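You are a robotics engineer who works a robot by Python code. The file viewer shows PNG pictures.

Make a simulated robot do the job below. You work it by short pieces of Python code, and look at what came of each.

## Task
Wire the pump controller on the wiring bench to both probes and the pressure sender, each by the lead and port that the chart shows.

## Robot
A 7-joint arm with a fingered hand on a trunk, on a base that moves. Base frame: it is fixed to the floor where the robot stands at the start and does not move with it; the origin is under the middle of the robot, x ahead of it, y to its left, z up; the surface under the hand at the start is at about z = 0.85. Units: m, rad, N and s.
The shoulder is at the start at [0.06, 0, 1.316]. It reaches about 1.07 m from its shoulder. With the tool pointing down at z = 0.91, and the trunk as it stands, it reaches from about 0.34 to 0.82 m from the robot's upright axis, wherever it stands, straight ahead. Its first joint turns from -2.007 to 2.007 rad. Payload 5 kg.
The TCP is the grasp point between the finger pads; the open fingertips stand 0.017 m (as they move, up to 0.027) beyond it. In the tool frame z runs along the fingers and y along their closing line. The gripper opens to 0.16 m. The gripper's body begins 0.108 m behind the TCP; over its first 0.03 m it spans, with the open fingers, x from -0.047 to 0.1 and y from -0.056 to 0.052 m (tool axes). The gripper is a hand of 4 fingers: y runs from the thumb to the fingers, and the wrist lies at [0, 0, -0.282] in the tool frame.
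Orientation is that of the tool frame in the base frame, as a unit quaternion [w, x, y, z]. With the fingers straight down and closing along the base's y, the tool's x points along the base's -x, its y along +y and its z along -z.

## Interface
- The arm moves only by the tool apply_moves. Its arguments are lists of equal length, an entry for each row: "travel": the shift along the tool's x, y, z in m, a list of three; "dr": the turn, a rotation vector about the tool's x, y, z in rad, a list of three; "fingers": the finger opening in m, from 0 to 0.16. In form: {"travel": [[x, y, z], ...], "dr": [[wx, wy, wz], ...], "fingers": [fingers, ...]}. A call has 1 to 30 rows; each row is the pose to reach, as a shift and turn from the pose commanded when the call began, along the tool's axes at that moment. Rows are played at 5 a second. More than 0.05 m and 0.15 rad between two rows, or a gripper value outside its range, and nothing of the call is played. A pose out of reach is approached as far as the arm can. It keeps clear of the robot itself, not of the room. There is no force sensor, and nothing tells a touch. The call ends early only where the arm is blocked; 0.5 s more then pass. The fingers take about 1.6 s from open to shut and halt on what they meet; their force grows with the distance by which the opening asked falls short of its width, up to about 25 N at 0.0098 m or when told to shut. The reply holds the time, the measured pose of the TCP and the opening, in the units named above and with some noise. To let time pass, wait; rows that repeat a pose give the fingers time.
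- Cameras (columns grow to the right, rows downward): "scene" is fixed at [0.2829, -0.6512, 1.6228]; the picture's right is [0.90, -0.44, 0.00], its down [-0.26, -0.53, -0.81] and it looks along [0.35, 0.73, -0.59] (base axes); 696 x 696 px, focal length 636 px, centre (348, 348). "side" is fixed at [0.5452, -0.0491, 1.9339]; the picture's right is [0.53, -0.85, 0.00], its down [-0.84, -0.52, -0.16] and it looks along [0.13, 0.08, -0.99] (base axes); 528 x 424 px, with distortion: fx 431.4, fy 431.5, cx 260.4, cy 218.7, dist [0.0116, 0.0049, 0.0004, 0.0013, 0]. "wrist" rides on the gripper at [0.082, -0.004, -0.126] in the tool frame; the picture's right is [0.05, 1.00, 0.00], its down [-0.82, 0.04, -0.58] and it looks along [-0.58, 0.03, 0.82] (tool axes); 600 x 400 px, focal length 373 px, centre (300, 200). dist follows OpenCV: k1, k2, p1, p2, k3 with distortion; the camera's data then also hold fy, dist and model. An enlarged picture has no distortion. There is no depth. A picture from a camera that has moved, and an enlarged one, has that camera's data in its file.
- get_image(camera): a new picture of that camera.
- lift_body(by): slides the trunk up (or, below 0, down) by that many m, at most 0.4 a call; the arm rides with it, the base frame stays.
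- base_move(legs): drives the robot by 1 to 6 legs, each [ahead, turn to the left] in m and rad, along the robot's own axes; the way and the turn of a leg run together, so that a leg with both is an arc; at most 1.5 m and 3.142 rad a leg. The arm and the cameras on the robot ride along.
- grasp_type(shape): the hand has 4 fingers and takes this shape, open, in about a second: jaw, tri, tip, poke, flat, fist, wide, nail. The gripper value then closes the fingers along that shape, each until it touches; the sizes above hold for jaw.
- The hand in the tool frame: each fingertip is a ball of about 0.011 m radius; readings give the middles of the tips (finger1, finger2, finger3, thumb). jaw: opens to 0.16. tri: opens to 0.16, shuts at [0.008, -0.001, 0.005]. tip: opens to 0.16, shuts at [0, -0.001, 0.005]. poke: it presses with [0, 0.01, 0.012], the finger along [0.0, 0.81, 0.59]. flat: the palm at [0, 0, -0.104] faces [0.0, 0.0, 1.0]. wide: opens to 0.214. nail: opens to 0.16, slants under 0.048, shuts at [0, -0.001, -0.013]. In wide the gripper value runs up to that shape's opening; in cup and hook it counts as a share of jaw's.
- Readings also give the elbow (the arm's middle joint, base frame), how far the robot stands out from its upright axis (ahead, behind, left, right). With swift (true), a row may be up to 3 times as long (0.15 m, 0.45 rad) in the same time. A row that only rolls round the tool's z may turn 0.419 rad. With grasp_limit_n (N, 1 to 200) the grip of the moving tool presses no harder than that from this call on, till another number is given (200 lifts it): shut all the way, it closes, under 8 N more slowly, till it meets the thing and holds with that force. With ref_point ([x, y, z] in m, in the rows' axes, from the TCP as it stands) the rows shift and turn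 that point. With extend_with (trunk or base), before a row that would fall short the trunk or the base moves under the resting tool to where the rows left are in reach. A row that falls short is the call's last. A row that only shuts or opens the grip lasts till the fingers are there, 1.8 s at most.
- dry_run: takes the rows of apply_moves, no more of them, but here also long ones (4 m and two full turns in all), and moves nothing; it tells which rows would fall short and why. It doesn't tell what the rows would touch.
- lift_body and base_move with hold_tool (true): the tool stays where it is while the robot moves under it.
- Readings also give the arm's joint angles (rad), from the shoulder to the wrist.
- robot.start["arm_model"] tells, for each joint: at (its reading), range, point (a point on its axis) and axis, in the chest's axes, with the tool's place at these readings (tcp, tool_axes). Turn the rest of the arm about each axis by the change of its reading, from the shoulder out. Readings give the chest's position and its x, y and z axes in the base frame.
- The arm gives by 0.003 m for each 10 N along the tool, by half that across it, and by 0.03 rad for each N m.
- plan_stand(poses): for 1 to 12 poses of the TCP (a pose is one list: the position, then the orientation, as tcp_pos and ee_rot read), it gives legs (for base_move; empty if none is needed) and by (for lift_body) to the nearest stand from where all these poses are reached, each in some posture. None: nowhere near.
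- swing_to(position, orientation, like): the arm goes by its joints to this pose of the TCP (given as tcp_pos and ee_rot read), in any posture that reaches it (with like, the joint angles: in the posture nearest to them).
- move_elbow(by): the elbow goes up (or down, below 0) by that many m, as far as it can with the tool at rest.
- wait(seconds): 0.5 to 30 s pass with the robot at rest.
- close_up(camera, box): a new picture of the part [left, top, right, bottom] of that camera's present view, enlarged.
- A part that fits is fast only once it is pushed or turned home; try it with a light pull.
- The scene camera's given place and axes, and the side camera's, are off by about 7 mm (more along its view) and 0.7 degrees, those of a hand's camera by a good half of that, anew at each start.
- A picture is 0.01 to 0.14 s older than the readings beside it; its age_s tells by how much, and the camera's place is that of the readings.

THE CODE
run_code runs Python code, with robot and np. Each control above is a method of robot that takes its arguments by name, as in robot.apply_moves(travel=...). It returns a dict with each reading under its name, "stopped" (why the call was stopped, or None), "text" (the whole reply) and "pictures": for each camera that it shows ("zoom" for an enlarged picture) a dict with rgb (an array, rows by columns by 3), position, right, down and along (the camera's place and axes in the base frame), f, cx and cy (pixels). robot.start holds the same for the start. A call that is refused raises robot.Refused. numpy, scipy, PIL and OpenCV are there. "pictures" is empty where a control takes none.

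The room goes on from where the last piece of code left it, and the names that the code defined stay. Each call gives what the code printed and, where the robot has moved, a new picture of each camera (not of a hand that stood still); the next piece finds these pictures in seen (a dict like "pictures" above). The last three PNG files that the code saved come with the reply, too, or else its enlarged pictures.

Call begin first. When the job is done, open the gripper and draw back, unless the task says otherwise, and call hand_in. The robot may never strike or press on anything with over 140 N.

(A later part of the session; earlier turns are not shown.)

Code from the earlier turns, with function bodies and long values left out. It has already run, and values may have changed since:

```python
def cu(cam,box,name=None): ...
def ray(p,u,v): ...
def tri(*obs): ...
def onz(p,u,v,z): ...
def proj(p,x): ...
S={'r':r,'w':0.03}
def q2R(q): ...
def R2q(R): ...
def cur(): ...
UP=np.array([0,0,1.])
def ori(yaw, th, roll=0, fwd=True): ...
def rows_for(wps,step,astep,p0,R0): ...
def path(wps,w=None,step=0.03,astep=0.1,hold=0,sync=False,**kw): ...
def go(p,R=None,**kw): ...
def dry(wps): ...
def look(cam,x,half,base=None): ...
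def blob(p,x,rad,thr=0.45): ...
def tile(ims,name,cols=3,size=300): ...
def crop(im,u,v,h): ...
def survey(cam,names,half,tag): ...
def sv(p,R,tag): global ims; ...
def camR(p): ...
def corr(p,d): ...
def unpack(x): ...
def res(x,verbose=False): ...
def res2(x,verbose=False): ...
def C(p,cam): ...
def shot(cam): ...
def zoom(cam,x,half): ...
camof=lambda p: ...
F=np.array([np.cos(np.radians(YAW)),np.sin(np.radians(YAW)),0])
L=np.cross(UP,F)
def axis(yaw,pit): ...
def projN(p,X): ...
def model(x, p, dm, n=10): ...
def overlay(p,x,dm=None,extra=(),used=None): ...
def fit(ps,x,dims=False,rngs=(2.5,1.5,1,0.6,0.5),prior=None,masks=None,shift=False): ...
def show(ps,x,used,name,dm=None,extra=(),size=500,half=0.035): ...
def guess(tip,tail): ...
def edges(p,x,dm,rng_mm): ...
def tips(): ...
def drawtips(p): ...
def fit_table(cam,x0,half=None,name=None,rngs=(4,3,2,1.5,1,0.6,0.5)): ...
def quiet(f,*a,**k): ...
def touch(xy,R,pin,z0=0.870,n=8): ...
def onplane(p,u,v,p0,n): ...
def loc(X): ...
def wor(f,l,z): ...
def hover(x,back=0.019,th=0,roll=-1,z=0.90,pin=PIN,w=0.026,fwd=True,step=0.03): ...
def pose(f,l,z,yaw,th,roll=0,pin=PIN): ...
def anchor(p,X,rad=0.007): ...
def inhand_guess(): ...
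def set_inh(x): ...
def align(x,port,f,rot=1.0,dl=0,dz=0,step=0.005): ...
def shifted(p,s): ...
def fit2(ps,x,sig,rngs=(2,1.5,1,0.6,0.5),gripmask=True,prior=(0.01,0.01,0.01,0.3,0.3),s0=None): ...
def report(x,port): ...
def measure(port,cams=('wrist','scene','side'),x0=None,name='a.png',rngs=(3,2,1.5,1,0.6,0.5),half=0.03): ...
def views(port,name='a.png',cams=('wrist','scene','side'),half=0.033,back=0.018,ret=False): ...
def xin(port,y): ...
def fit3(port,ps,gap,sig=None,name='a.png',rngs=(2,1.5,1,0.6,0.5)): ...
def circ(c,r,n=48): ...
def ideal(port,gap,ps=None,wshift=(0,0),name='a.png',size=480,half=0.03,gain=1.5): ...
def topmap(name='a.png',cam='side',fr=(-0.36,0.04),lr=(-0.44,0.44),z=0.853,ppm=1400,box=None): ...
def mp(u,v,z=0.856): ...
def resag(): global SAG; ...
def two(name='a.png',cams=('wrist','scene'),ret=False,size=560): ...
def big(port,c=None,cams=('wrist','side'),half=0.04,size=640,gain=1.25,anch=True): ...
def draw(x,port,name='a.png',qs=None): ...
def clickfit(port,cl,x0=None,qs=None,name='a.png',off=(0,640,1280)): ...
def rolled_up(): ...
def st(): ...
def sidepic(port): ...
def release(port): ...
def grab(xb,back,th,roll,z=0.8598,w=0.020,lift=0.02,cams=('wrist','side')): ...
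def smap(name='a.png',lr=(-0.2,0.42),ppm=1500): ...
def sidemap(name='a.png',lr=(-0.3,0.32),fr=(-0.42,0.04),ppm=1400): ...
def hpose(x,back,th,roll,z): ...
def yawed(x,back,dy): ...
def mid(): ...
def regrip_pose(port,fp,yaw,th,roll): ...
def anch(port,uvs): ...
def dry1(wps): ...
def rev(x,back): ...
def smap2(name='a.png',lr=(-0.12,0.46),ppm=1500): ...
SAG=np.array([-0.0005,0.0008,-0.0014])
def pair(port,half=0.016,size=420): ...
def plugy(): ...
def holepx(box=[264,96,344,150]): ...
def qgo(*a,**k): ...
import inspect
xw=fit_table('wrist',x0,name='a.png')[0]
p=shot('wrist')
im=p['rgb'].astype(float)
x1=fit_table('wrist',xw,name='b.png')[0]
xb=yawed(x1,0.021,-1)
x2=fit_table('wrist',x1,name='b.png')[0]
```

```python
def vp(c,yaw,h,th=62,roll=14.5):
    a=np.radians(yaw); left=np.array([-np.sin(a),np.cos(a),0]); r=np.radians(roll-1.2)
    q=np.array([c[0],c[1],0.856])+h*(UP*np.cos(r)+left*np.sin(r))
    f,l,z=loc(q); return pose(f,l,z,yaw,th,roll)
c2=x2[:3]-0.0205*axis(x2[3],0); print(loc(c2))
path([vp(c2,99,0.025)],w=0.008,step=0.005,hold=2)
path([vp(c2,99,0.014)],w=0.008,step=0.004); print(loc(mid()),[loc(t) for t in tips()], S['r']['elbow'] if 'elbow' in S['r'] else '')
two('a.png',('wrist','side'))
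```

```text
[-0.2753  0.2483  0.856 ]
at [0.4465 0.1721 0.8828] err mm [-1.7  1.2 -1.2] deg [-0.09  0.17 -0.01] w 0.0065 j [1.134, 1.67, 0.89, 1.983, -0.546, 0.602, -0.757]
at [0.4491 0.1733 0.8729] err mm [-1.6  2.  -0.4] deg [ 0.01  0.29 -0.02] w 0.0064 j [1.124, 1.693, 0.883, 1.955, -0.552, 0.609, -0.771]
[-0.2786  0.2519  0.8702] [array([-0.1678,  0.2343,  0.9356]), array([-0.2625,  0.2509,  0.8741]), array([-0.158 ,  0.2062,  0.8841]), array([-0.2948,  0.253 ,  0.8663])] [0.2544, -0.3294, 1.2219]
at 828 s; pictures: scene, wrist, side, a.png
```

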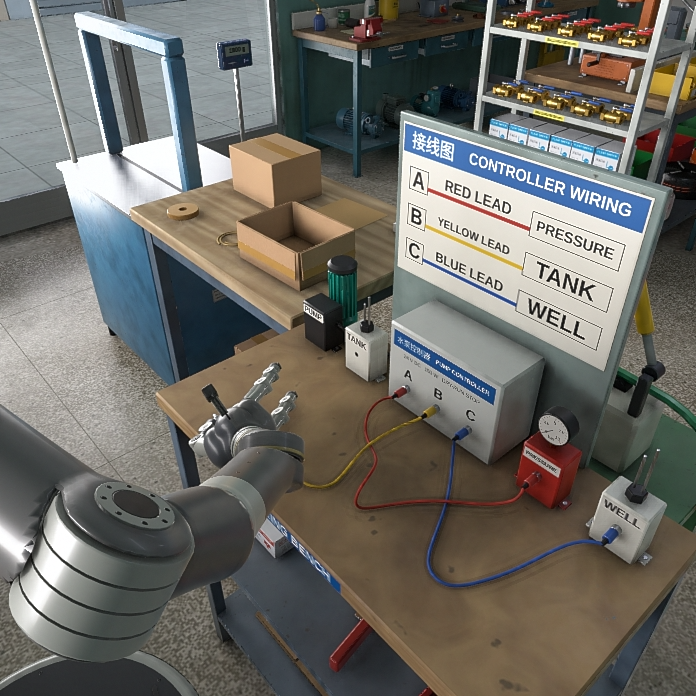

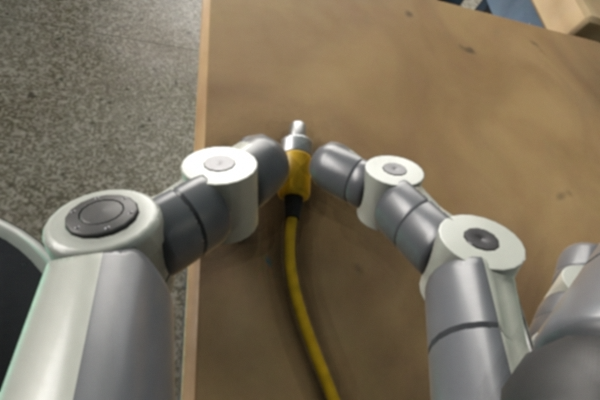

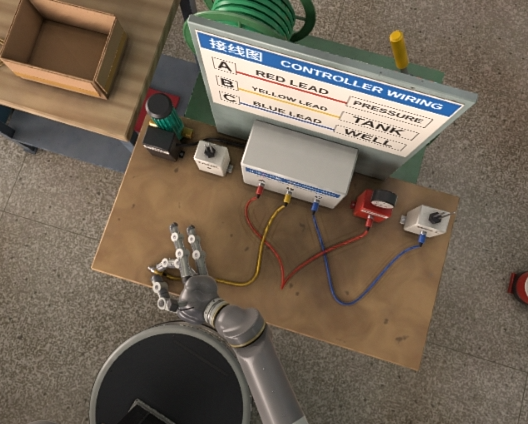

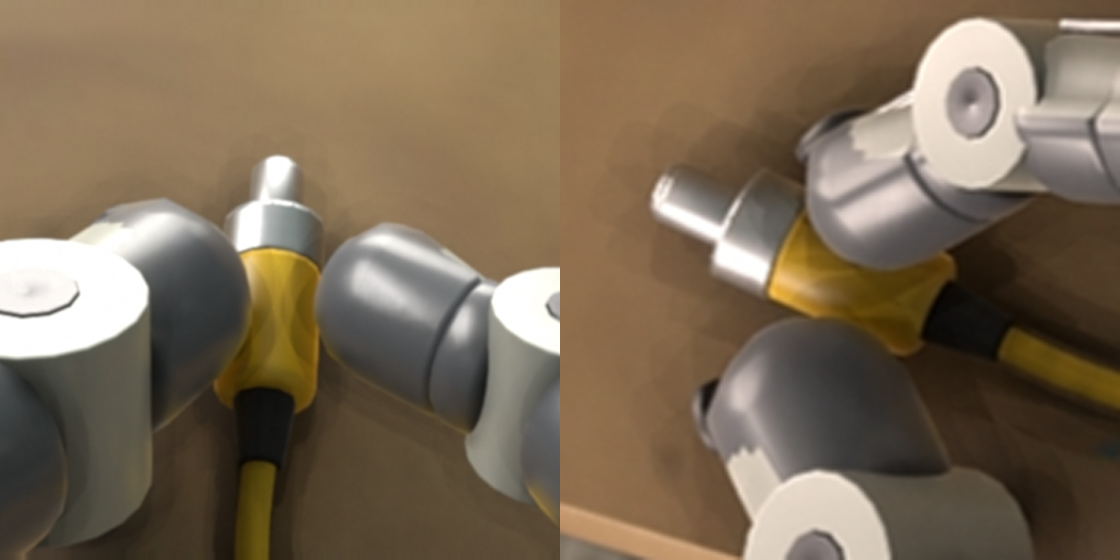

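```python
c2b=c2-0.002*L
path([vp(c2b,99,0.015)],w=0.005,step=0.004,hold=4); print(loc(mid()),np.linalg.norm(tips()[1]-tips()[3]))
path([vp(c2b,99,0.0088)],w=0.005,step=0.002,hold=1); print(loc(mid()),[loc(t) for t in tips()])
two('a.png',('wrist','side'))
```

```text
at [0.4511 0.1711 0.8734] err mm [ 0.1  1.8 -0.9] deg [0.1  0.32 0.11] w 0.004 j [1.126, 1.689, 0.883, 1.955, -0.55, 0.613, -0.771]
[-0.2783  0.249   0.8704] 0.028559236684477414
at [0.4505 0.1706 0.8685] err mm [-1.9  1.1  0.2] deg [0.26 0.43 0.28] w 0.0063 j [1.124, 1.702, 0.88, 1.941, -0.552, 0.621, -0.782]
[-0.2777  0.2475  0.8664] [array([-0.167 ,  0.2316,  0.931 ]), array([-0.2629,  0.2482,  0.8693]), array([-0.1571,  0.2038,  0.8793]), array([-0.2925,  0.2469,  0.8635])]
at 831 s; pictures: scene, wrist, side, a.png
```

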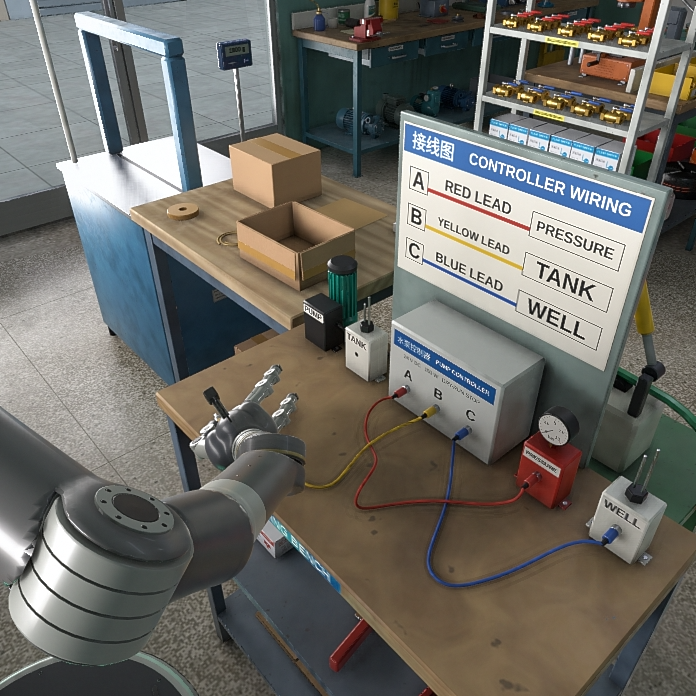

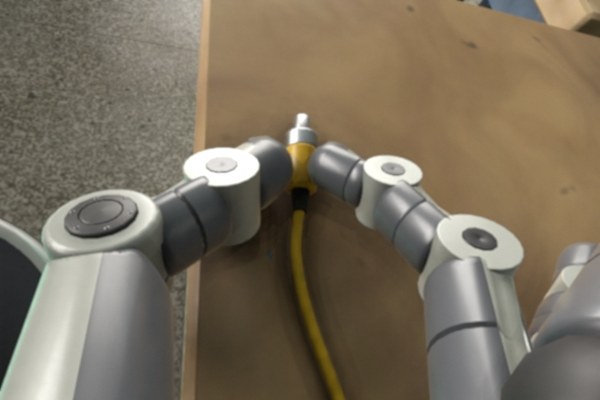

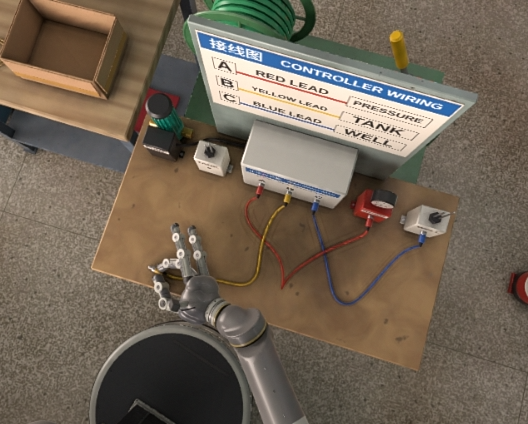

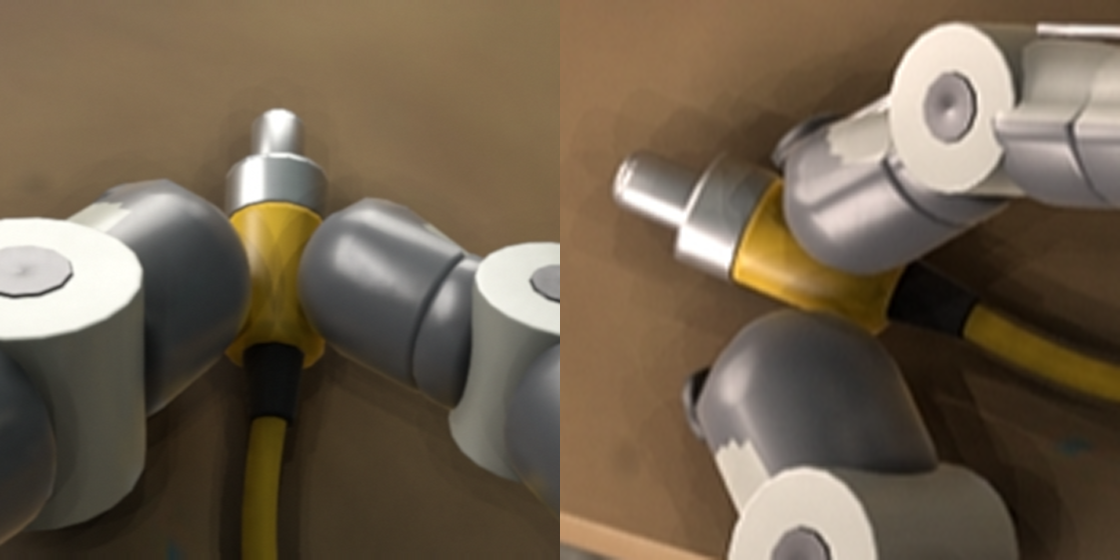

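```python
c3=wor(-0.300,0.252,0.856)
path([vp(c3,105,0.0088)],w=0.005,step=0.003,hold=1); print(loc(mid()),[loc(t) for t in tips()])
two('a.png',('wrist','side'))
x0=np.r_[wor(-0.300,0.274,0.856),np.radians(104),0]
xw=fit_table('wrist',x0,name='b.png')[0]; print(loc(xw[:3]))
xs=fit_table('side',x0,name='c.png')[0]; print(loc(xs[:3]))
```

```text
at [0.4274 0.1694 0.8709] err mm [-0.1  0.8  2.6] deg [ 0.23 -0.33 -0.11] w 0.0051 j [1.11, 1.681, 0.871, 1.944, -0.586, 0.702, -0.845]
[-0.3005  0.2535  0.8686] [array([-0.1915,  0.251 ,  0.9335]), array([-0.2861,  0.2544,  0.8721]), array([-0.1762,  0.2229,  0.8833]), array([-0.3149,  0.2526,  0.8652])]
wrist [0.4215 0.1946 0.856 ] 109.5 used 0.35
[-0.3002  0.2743  0.856 ]
side [0.4198 0.1932 0.856 ] 108.7 used 0.28
[-0.3022  0.2734  0.856 ]
at 833 s; pictures: scene, wrist, side, a.png, b.png, c.png
```

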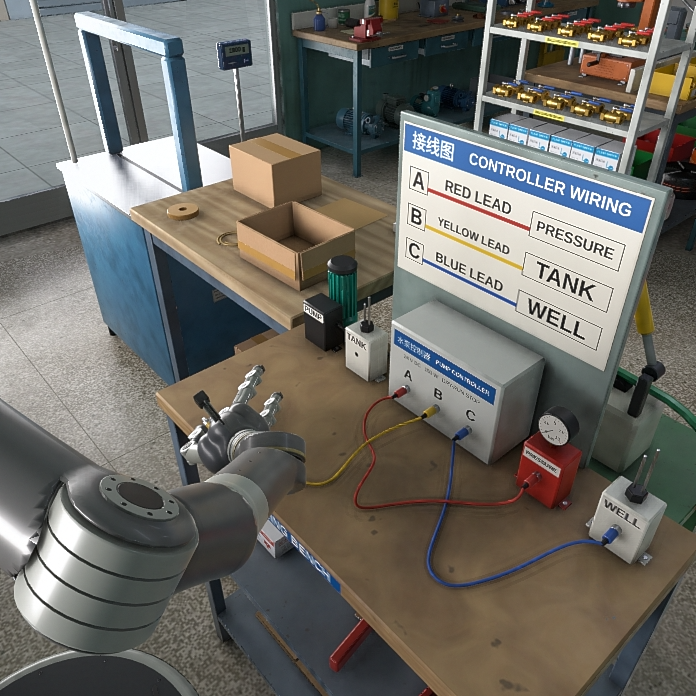

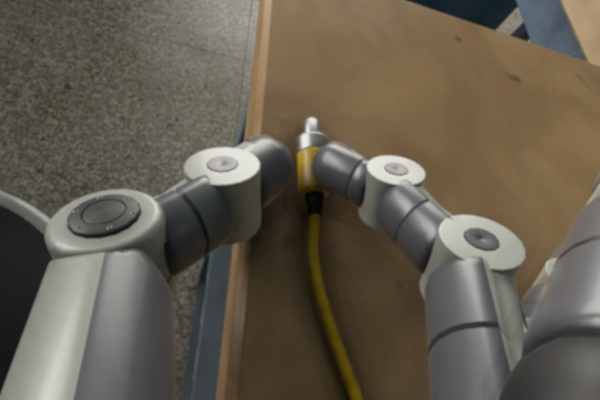

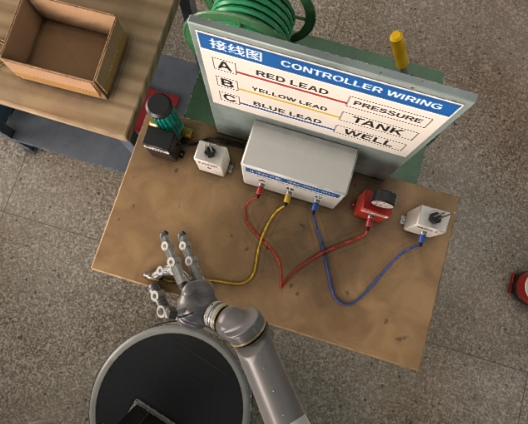

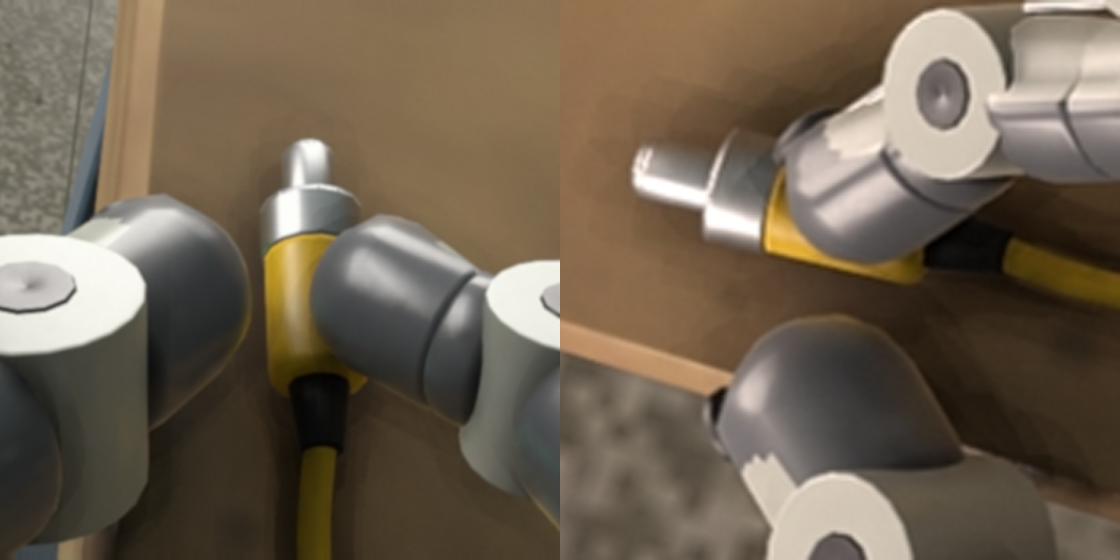

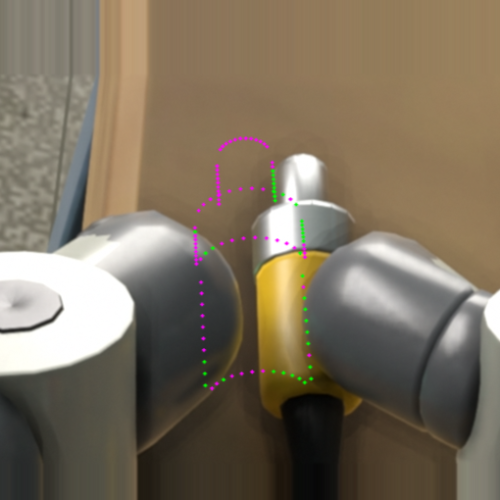

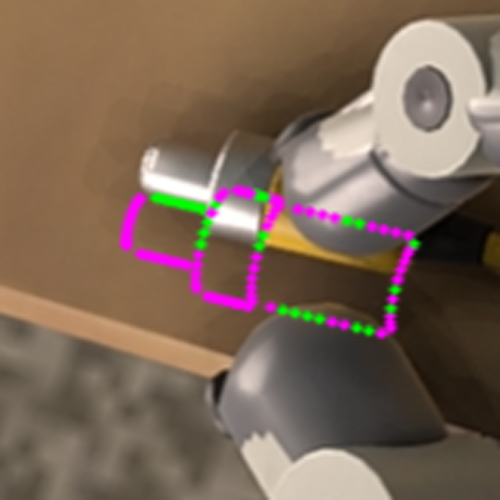

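```python
path([(S['cp']+0.009*UP+0.003*F,S['cR'])],w=0.005,step=0.002)
c4=wor(-0.2925,0.251,0.856)
path([vp(c4,107,0.02,roll=9)],w=0.024,step=0.004,hold=3); print(loc(mid()),[loc(t) for t in tips()])
x0=np.r_[wor(-0.294,0.271,0.856),np.radians(108),0]
xw=fit_table('wrist',x0,name='b.png')[0]; print(loc(xw[:3]))
xs=fit_table('side',x0,name='c.png')[0]; print(loc(xs[:3]))
```

```text
at [0.4298 0.1703 0.8766] err mm [-0.6  0.9 -0.7] deg [-0.1  -0.08 -0.16] w 0.0045 j [1.101, 1.667, 0.878, 1.95, -0.579, 0.702, -0.829]
at [0.4329 0.1712 0.8782] err mm [-1.8  1.8 -1.3] deg [0.01 0.37 0.31] w 0.0236 j [1.026, 1.635, 0.883, 1.888, -0.562, 0.805, -0.791]
[-0.2966  0.2533  0.8758] [array([-0.1788,  0.2566,  0.9287]), array([-0.2738,  0.2555,  0.8786]), array([-0.1688,  0.2285,  0.877 ]), array([-0.3194,  0.251 ,  0.873 ])]
wrist [0.4283 0.1931 0.856 ] 108.0 used 0.0
[-0.294  0.271  0.856]
side [0.4314 0.1939 0.856 ] 90.0 used 0.07
[-0.2908  0.271   0.856 ]
at 837 s; pictures: scene, wrist, side, b.png, c.png
```

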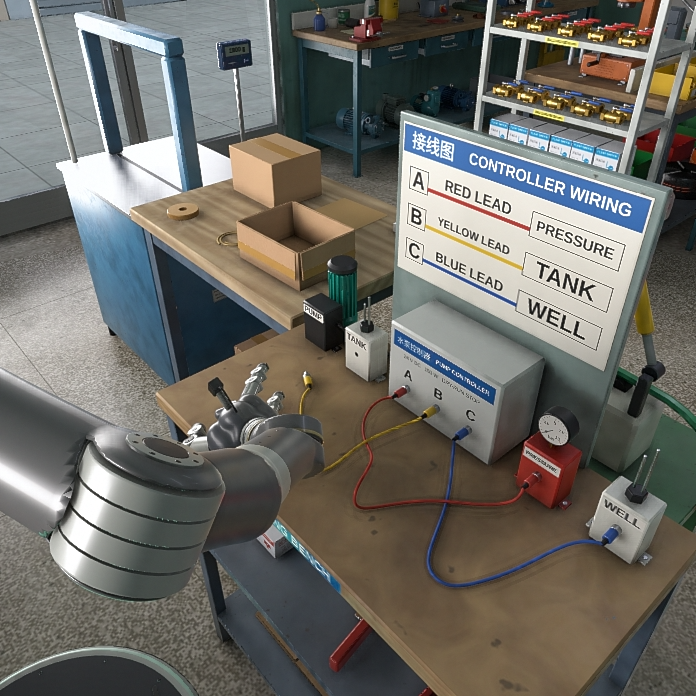

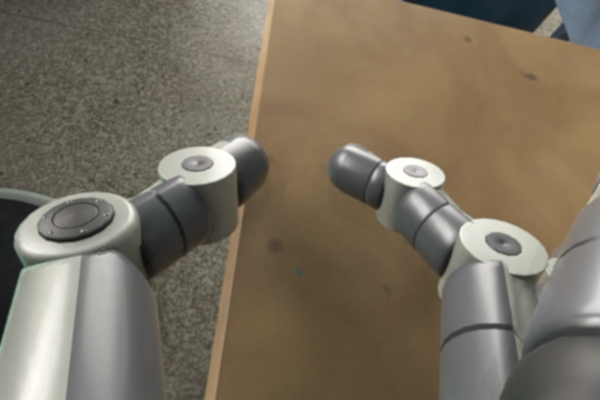

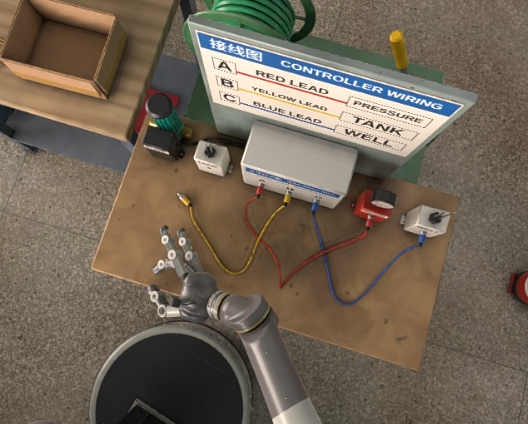

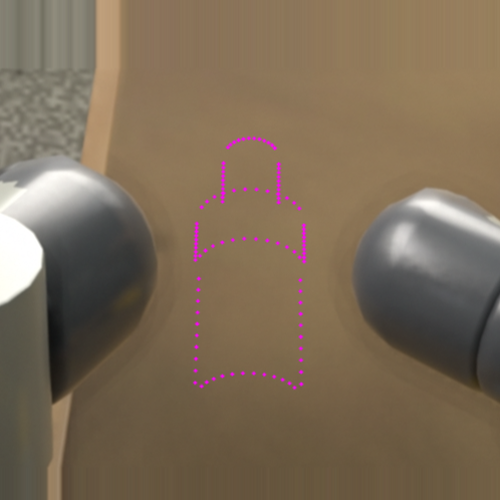

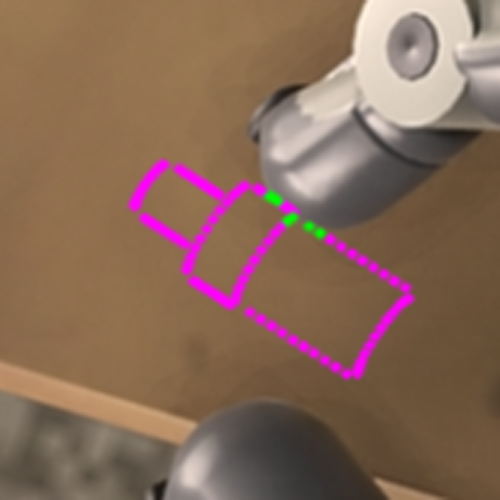

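```python
sidemap('a.png',lr=(-0.1,0.44))
path([pose(-0.27,0.24,0.92,100,50,9)],w=0.024)
robot.wait(seconds=2)
sidemap('b.png',lr=(-0.1,0.44))
```

```text
at [0.4584 0.1677 0.9227] err mm [-2.9  2.  -1.7] deg [0.01 0.21 0.18] w 0.0241 j [0.983, 1.361, 0.904, 2.098, -0.471, 0.466, -0.459]
at 840 s; pictures: scene, wrist, side, a.png, b.png
```

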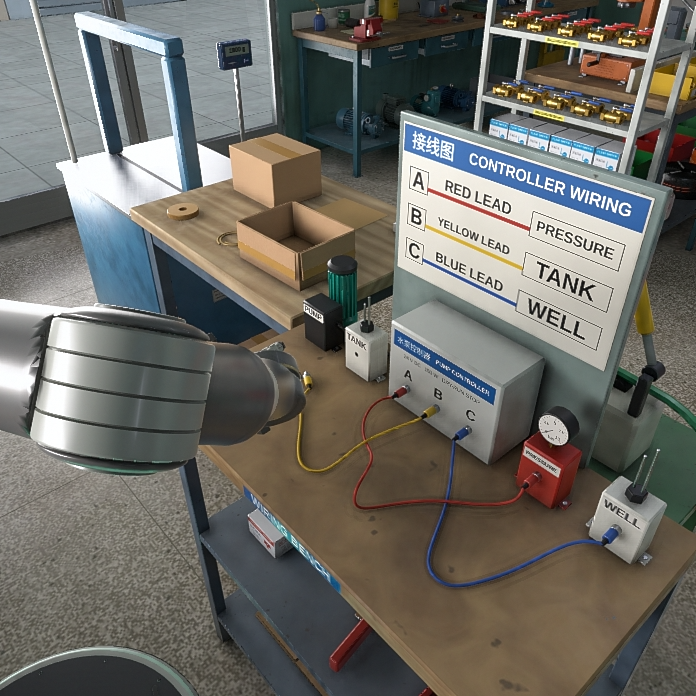

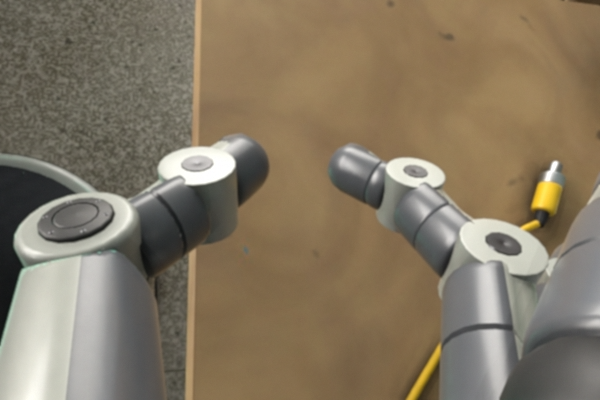

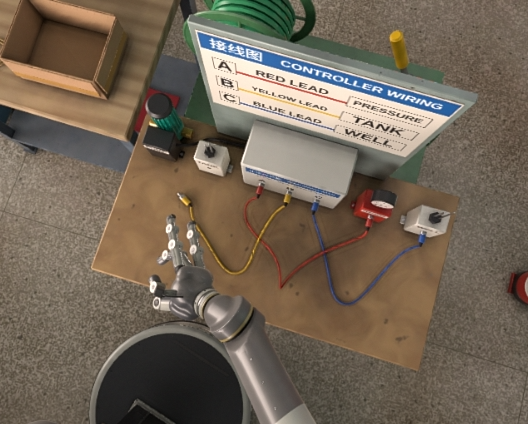

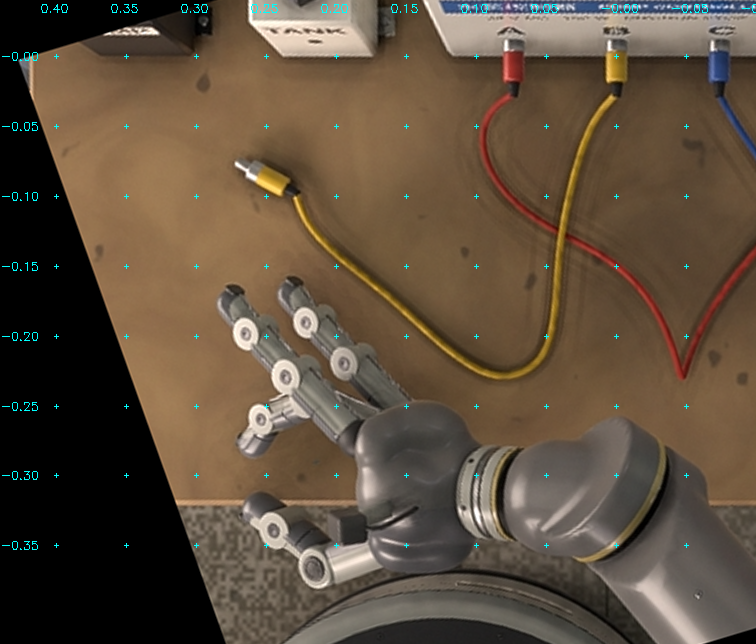

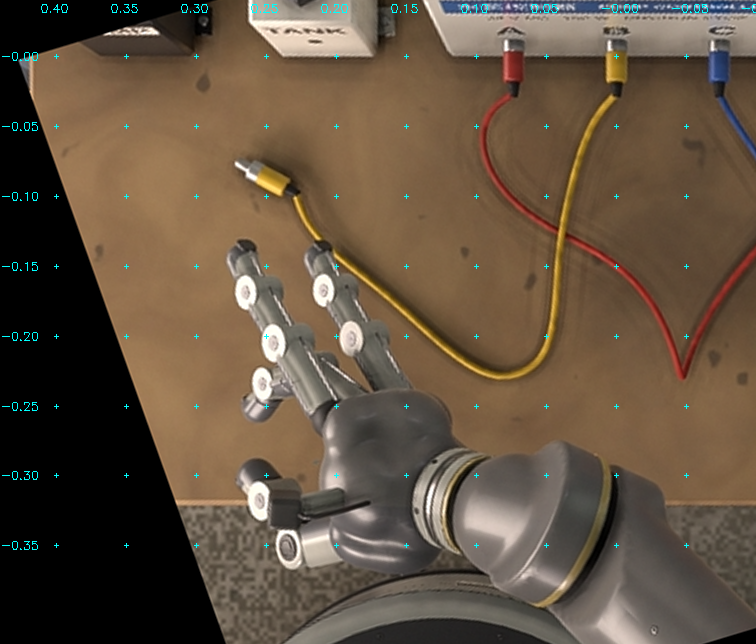

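```python
x0=np.r_[wor(-0.079,0.262,0.856),np.radians(76),0]
xs=fit_table('side',x0,name='c.png')[0]; print(loc(xs[:3]))
c=xs[:3]-0.018*axis(xs[3],0); cf,cl,_=loc(c); yw=np.degrees(xs[3])+180
W=[pose(-0.25,0.24,0.96,100,5,0),pose(-0.23,0.24,0.97,190,0,0),pose(-0.18,0.23,0.96,yw,-15,2),pose(cf,cl,0.90,yw,-20,2)]
dry(W)
```

```text
side [0.6369 0.2376 0.856 ] 77.6 used 0.63
[-0.081  0.26   0.856]
every row is in reach
fingertips at the last pose, as now bent (base frame): [[0.504, 0.214, 0.911], [0.61, 0.226, 0.899], [0.517, 0.269, 0.931], [0.656, 0.216, 0.899]]
at 840 s; pictures: scene, wrist, side, c.png
```

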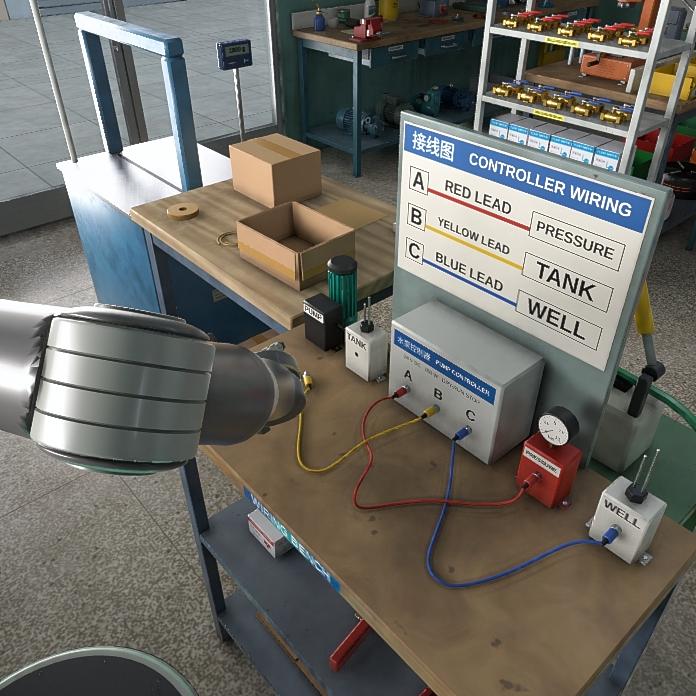

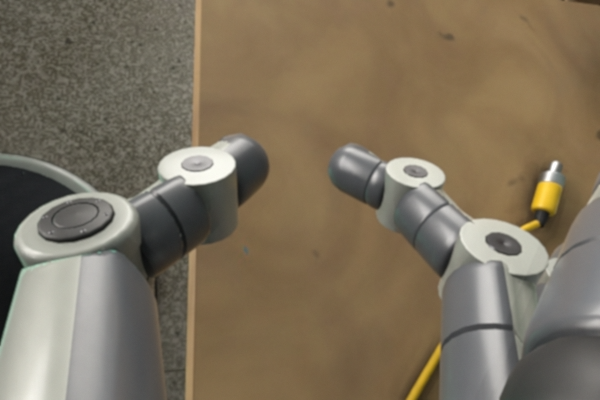

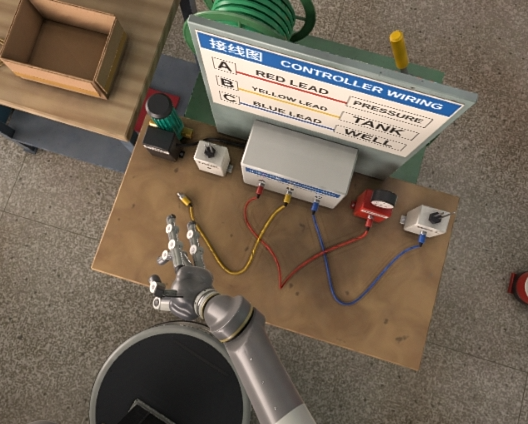

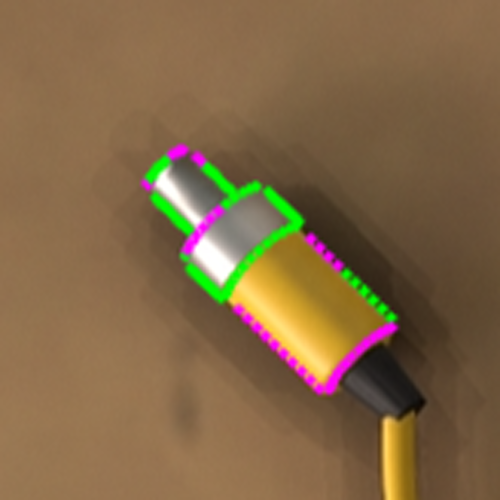

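```python
path(W,w=0.004); print(S['r']['stopped'],loc(mid()))
path([pose(cf,cl,0.88,yw,-20,2)],w=0.004,step=0.01,hold=1); resag()
path([pose(cf,cl,0.8755,yw,-20,2)],w=0.004,step=0.005); print(loc(mid()),cf,cl)
two('a.png',('wrist','scene'))
```

```text
at [0.6308 0.2193 0.9046] err mm [-1.7  0.9 -1.1] deg [-0.19  0.35  0.22] w 0.0038 j [0.401, 1.232, 0.876, 1.641, -1.089, 0.703, -2.334]
None [-0.0897  0.2453  0.8991]
at [0.6302 0.2191 0.8827] err mm [-2.3  0.7 -3. ] deg [-0.21  0.19  0.19] w 0.0038 j [0.387, 1.265, 0.85, 1.625, -1.101, 0.67, -2.32]
sag [ 1.   0.7 -1.2]
at [0.6302 0.2186 0.8791] err mm [-0.7  0.6 -2.1] deg [-0.13  0.11  0.09] w 0.0038 j [0.386, 1.271, 0.845, 1.628, -1.105, 0.66, -2.313]
[-0.0905  0.2448  0.8737] -0.08929794482136948 0.24403750802788576
at 851 s; pictures: scene, wrist, side, a.png
```

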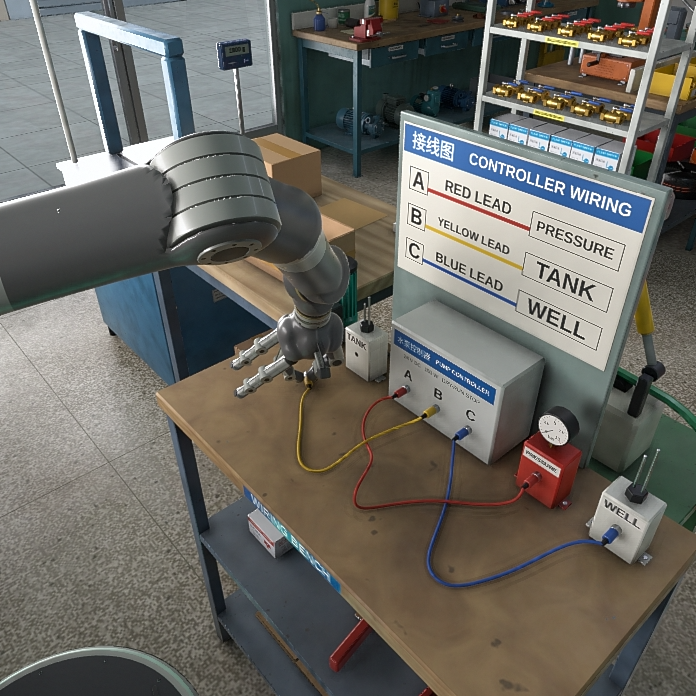

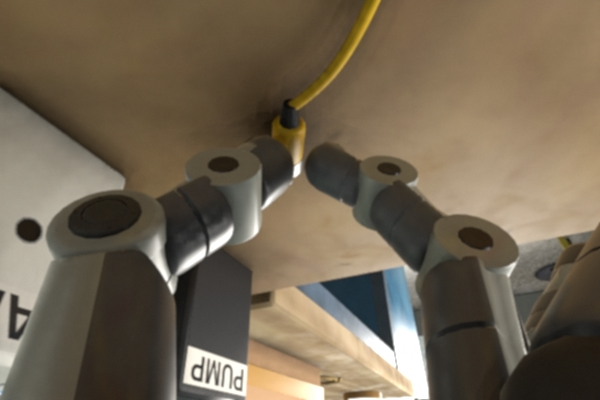

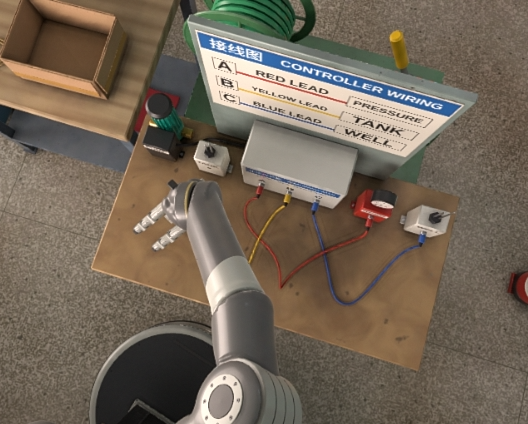

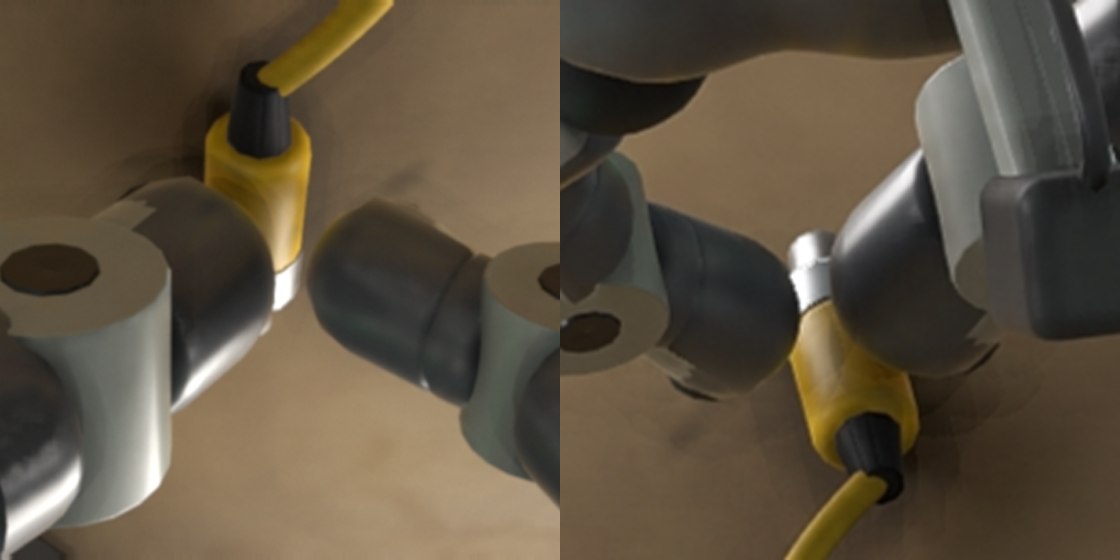

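```python
cf2,cl2=cf+0.0024-0.001,cl-0.0012-0.001
path([pose(cf2,cl2,0.875,yw,-20,2),pose(cf2,cl2,0.8678,yw,-20,2)],w=0.004,step=0.003,hold=1); print(loc(mid()))
two('a.png',('wrist','scene'))
path([pose(cf2-0.02,cl2-0.012,0.8676,yw,-20,2)],w=0.004,step=0.005); print(loc(mid()))
two('b.png',('wrist','scene'))
```

```text
at [0.6315 0.2177 0.8725] err mm [-1.3  1.5 -1. ] deg [-0.21  0.04  0.08] w 0.0043 j [0.384, 1.283, 0.84, 1.614, -1.107, 0.656, -2.32]
[-0.0898  0.2434  0.8669]
at [0.6149 0.2017 0.8717] err mm [-1.7  2.3 -1.6] deg [-0.13  0.11  0.09] w 0.0059 j [0.433, 1.265, 0.841, 1.688, -1.141, 0.628, -2.283]
[-0.1108  0.2325  0.8667]
at 854 s; pictures: scene, wrist, side, a.png, b.png
```

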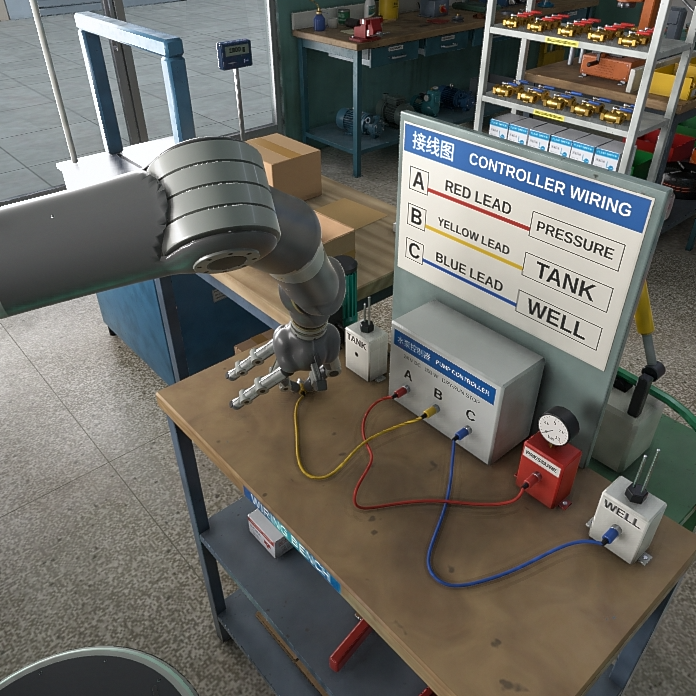

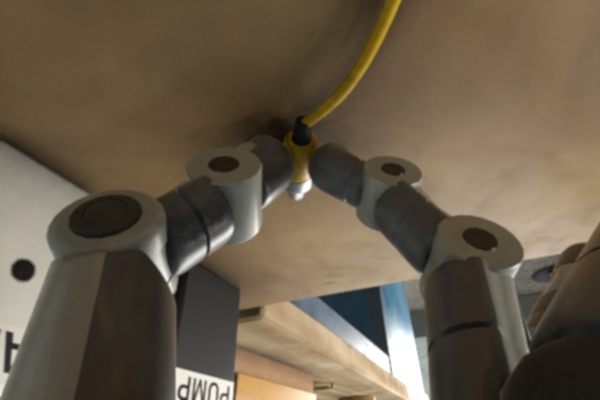

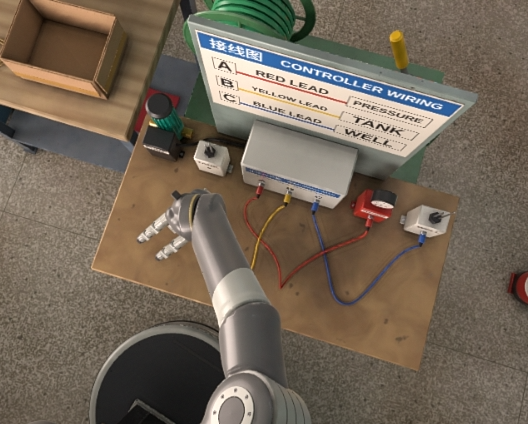

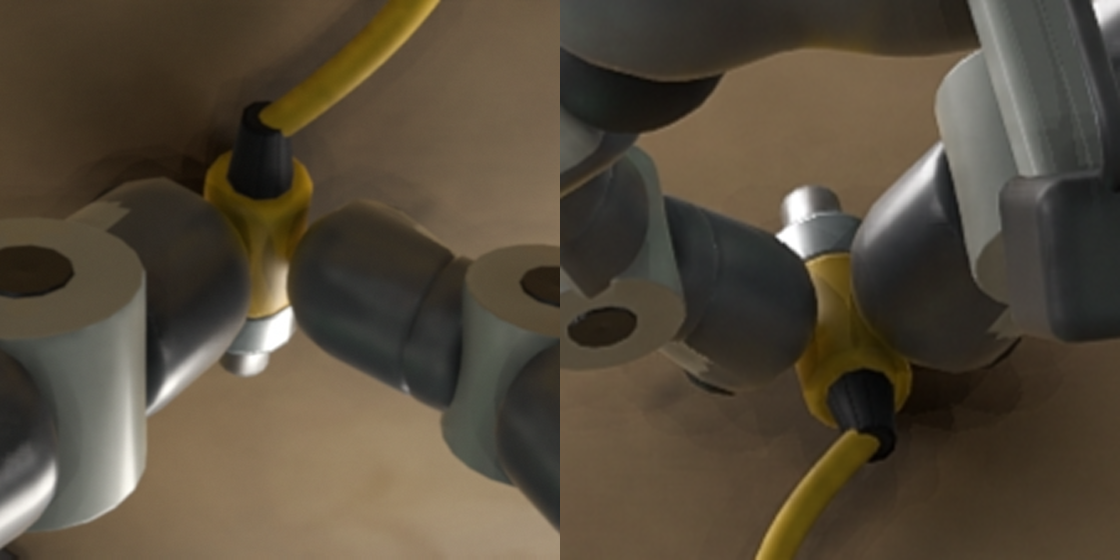

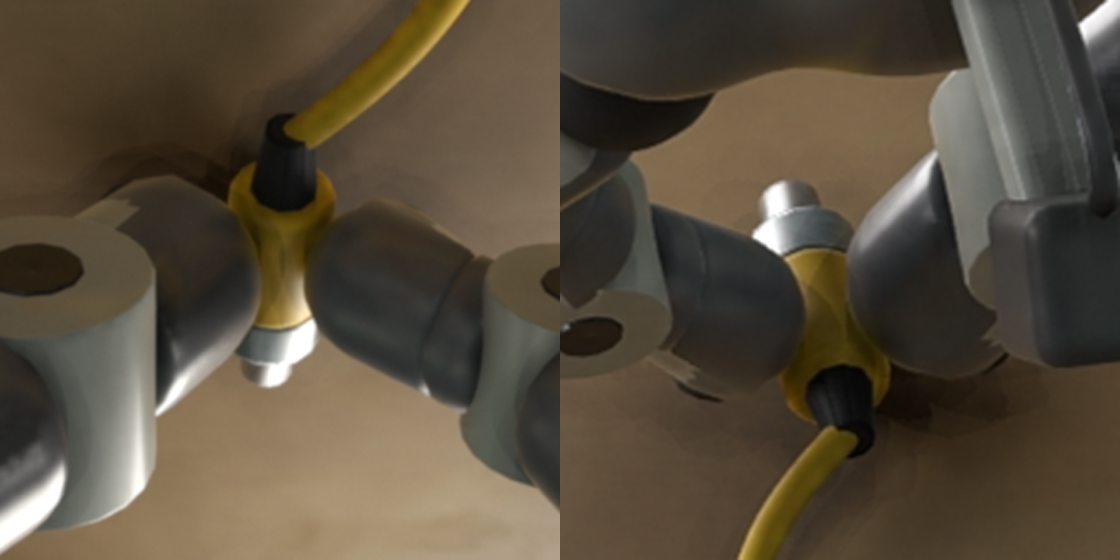

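```python
W=[pose(-0.19,0.232,0.8674,260,-20,2),pose(-0.25,0.248,0.8674,273,-20,2)]
path(W,w=0.004,step=0.008,astep=0.05,hold=1); print(S['r']['stopped'],loc(mid()))
two('b.png',('wrist','scene'))
```

```text
at [0.4717 0.1795 0.8733] err mm [-3.3 -0.4  0.2] deg [0.18 0.16 0.17] w 0.0051 j [0.517, 1.138, 0.784, 2.075, -1.244, 0.452, -2.276]
None [-0.2544  0.2481  0.8687]
at 859 s; pictures: scene, wrist, side, b.png
```

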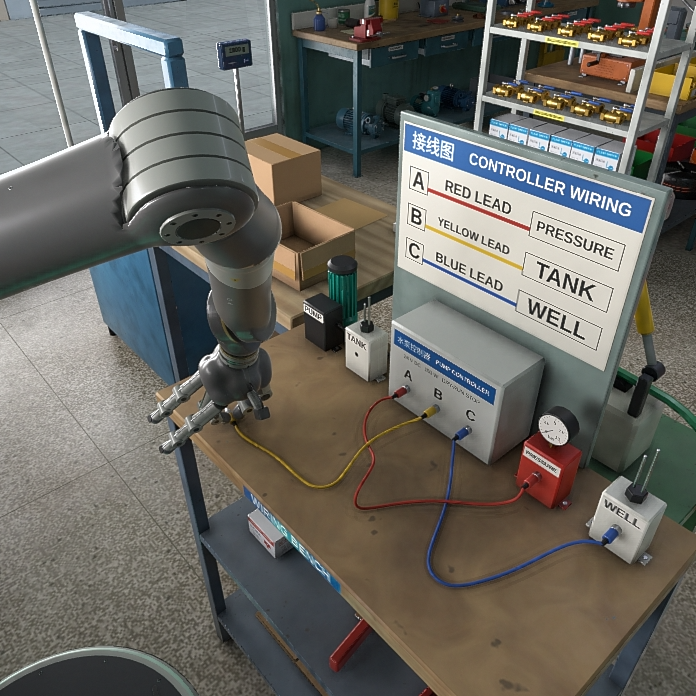

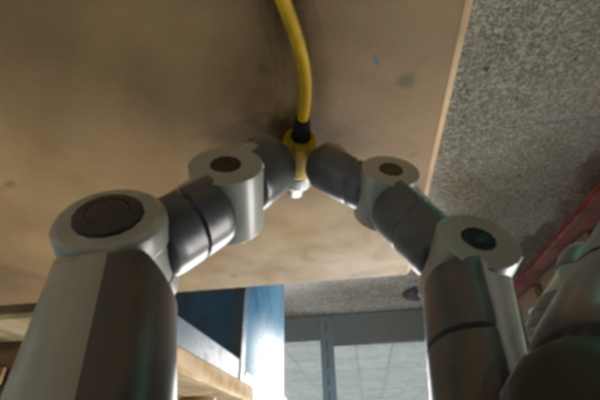

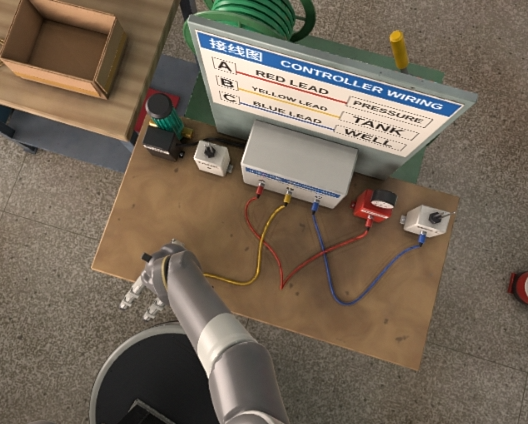

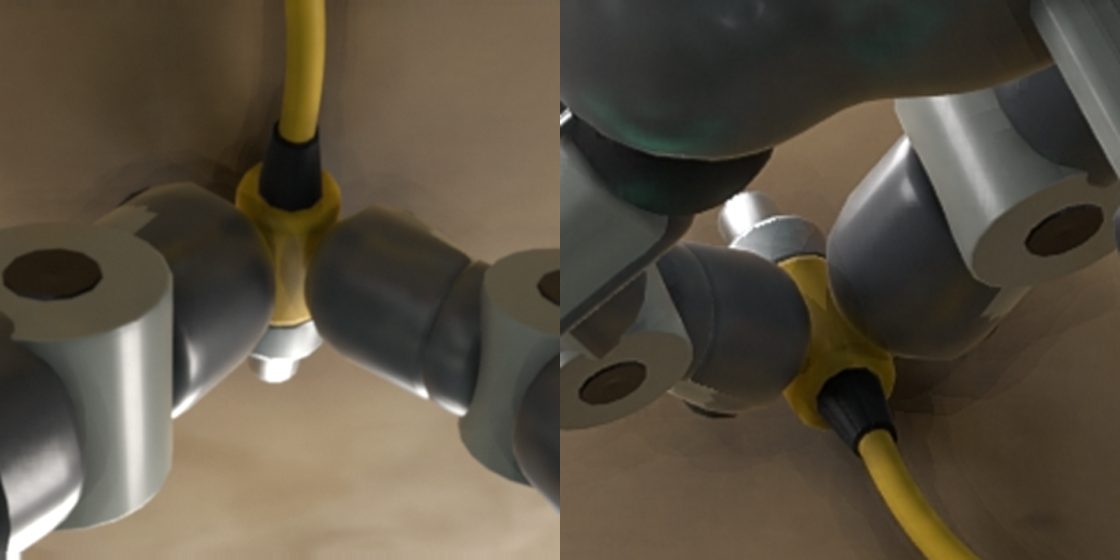

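```python
path([(S['cp']+0.008*UP,S['cR'])],w=0.004,step=0.001,hold=2)
path([pose(-0.25,0.248,0.93,273,-15,0)],w=0.004,step=0.015)
W=[pose(-0.26,0.25,0.94,185,0,0),pose(-0.26,0.25,0.94,95,0,0),pose(-0.255,0.245,0.91,92,30,6),pose(-0.255,0.245,0.895,92,62,9),pose(-0.255,0.245,0.882,92,62,9)]
path(W,w=0.024); print(S['r']['stopped'],loc(mid())); resag()
x0=np.r_[wor(-0.25,0.267,0.856),np.radians(91),0]
xw=fit_table('wrist',x0,name='a.png')[0]; print(loc(xw[:3]))
xs=fit_table('side',xw,name='b.png')[0]; print(loc(xs[:3]))
print([loc(t) for t in tips()])
```

```text
at [0.4738 0.1811 0.8793] err mm [-1.2  1.2 -1.8] deg [0.18 0.16 0.17] w 0.0035 j [0.527, 1.129, 0.799, 2.079, -1.232, 0.468, -2.29]
at [0.4753 0.1811 0.9362] err mm [0.4 0.8 0.5] deg [ 0.2   0.04 -0.13] w 0.0035 j [0.499, 0.96, 0.855, 2.147, -1.206, 0.534, -2.225]
at [0.4719 0.1743 0.8837] err mm [-0.6  0.9 -1.9] deg [ 0.15  0.19 -0.08] w 0.0227 j [1.166, 1.712, 0.953, 1.991, -0.688, 0.56, -0.454]
None [-0.257   0.2463  0.8812]
sag [-0.8  0.7 -2. ]
wrist [0.4737 0.2031 0.856 ] 91.3 used 0.85
[-0.2476  0.269   0.856 ]
side [0.4712 0.2033 0.856 ] 92.7 used 0.59
[-0.2499  0.2698  0.856 ]
[array([-0.1408,  0.2148,  0.9356]), array([-0.2341,  0.2419,  0.8847]), array([-0.1398,  0.1861,  0.8835]), array([-0.2799,  0.2507,  0.8776])]
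at 872 s; pictures: scene, wrist, side, a.png, b.png
```

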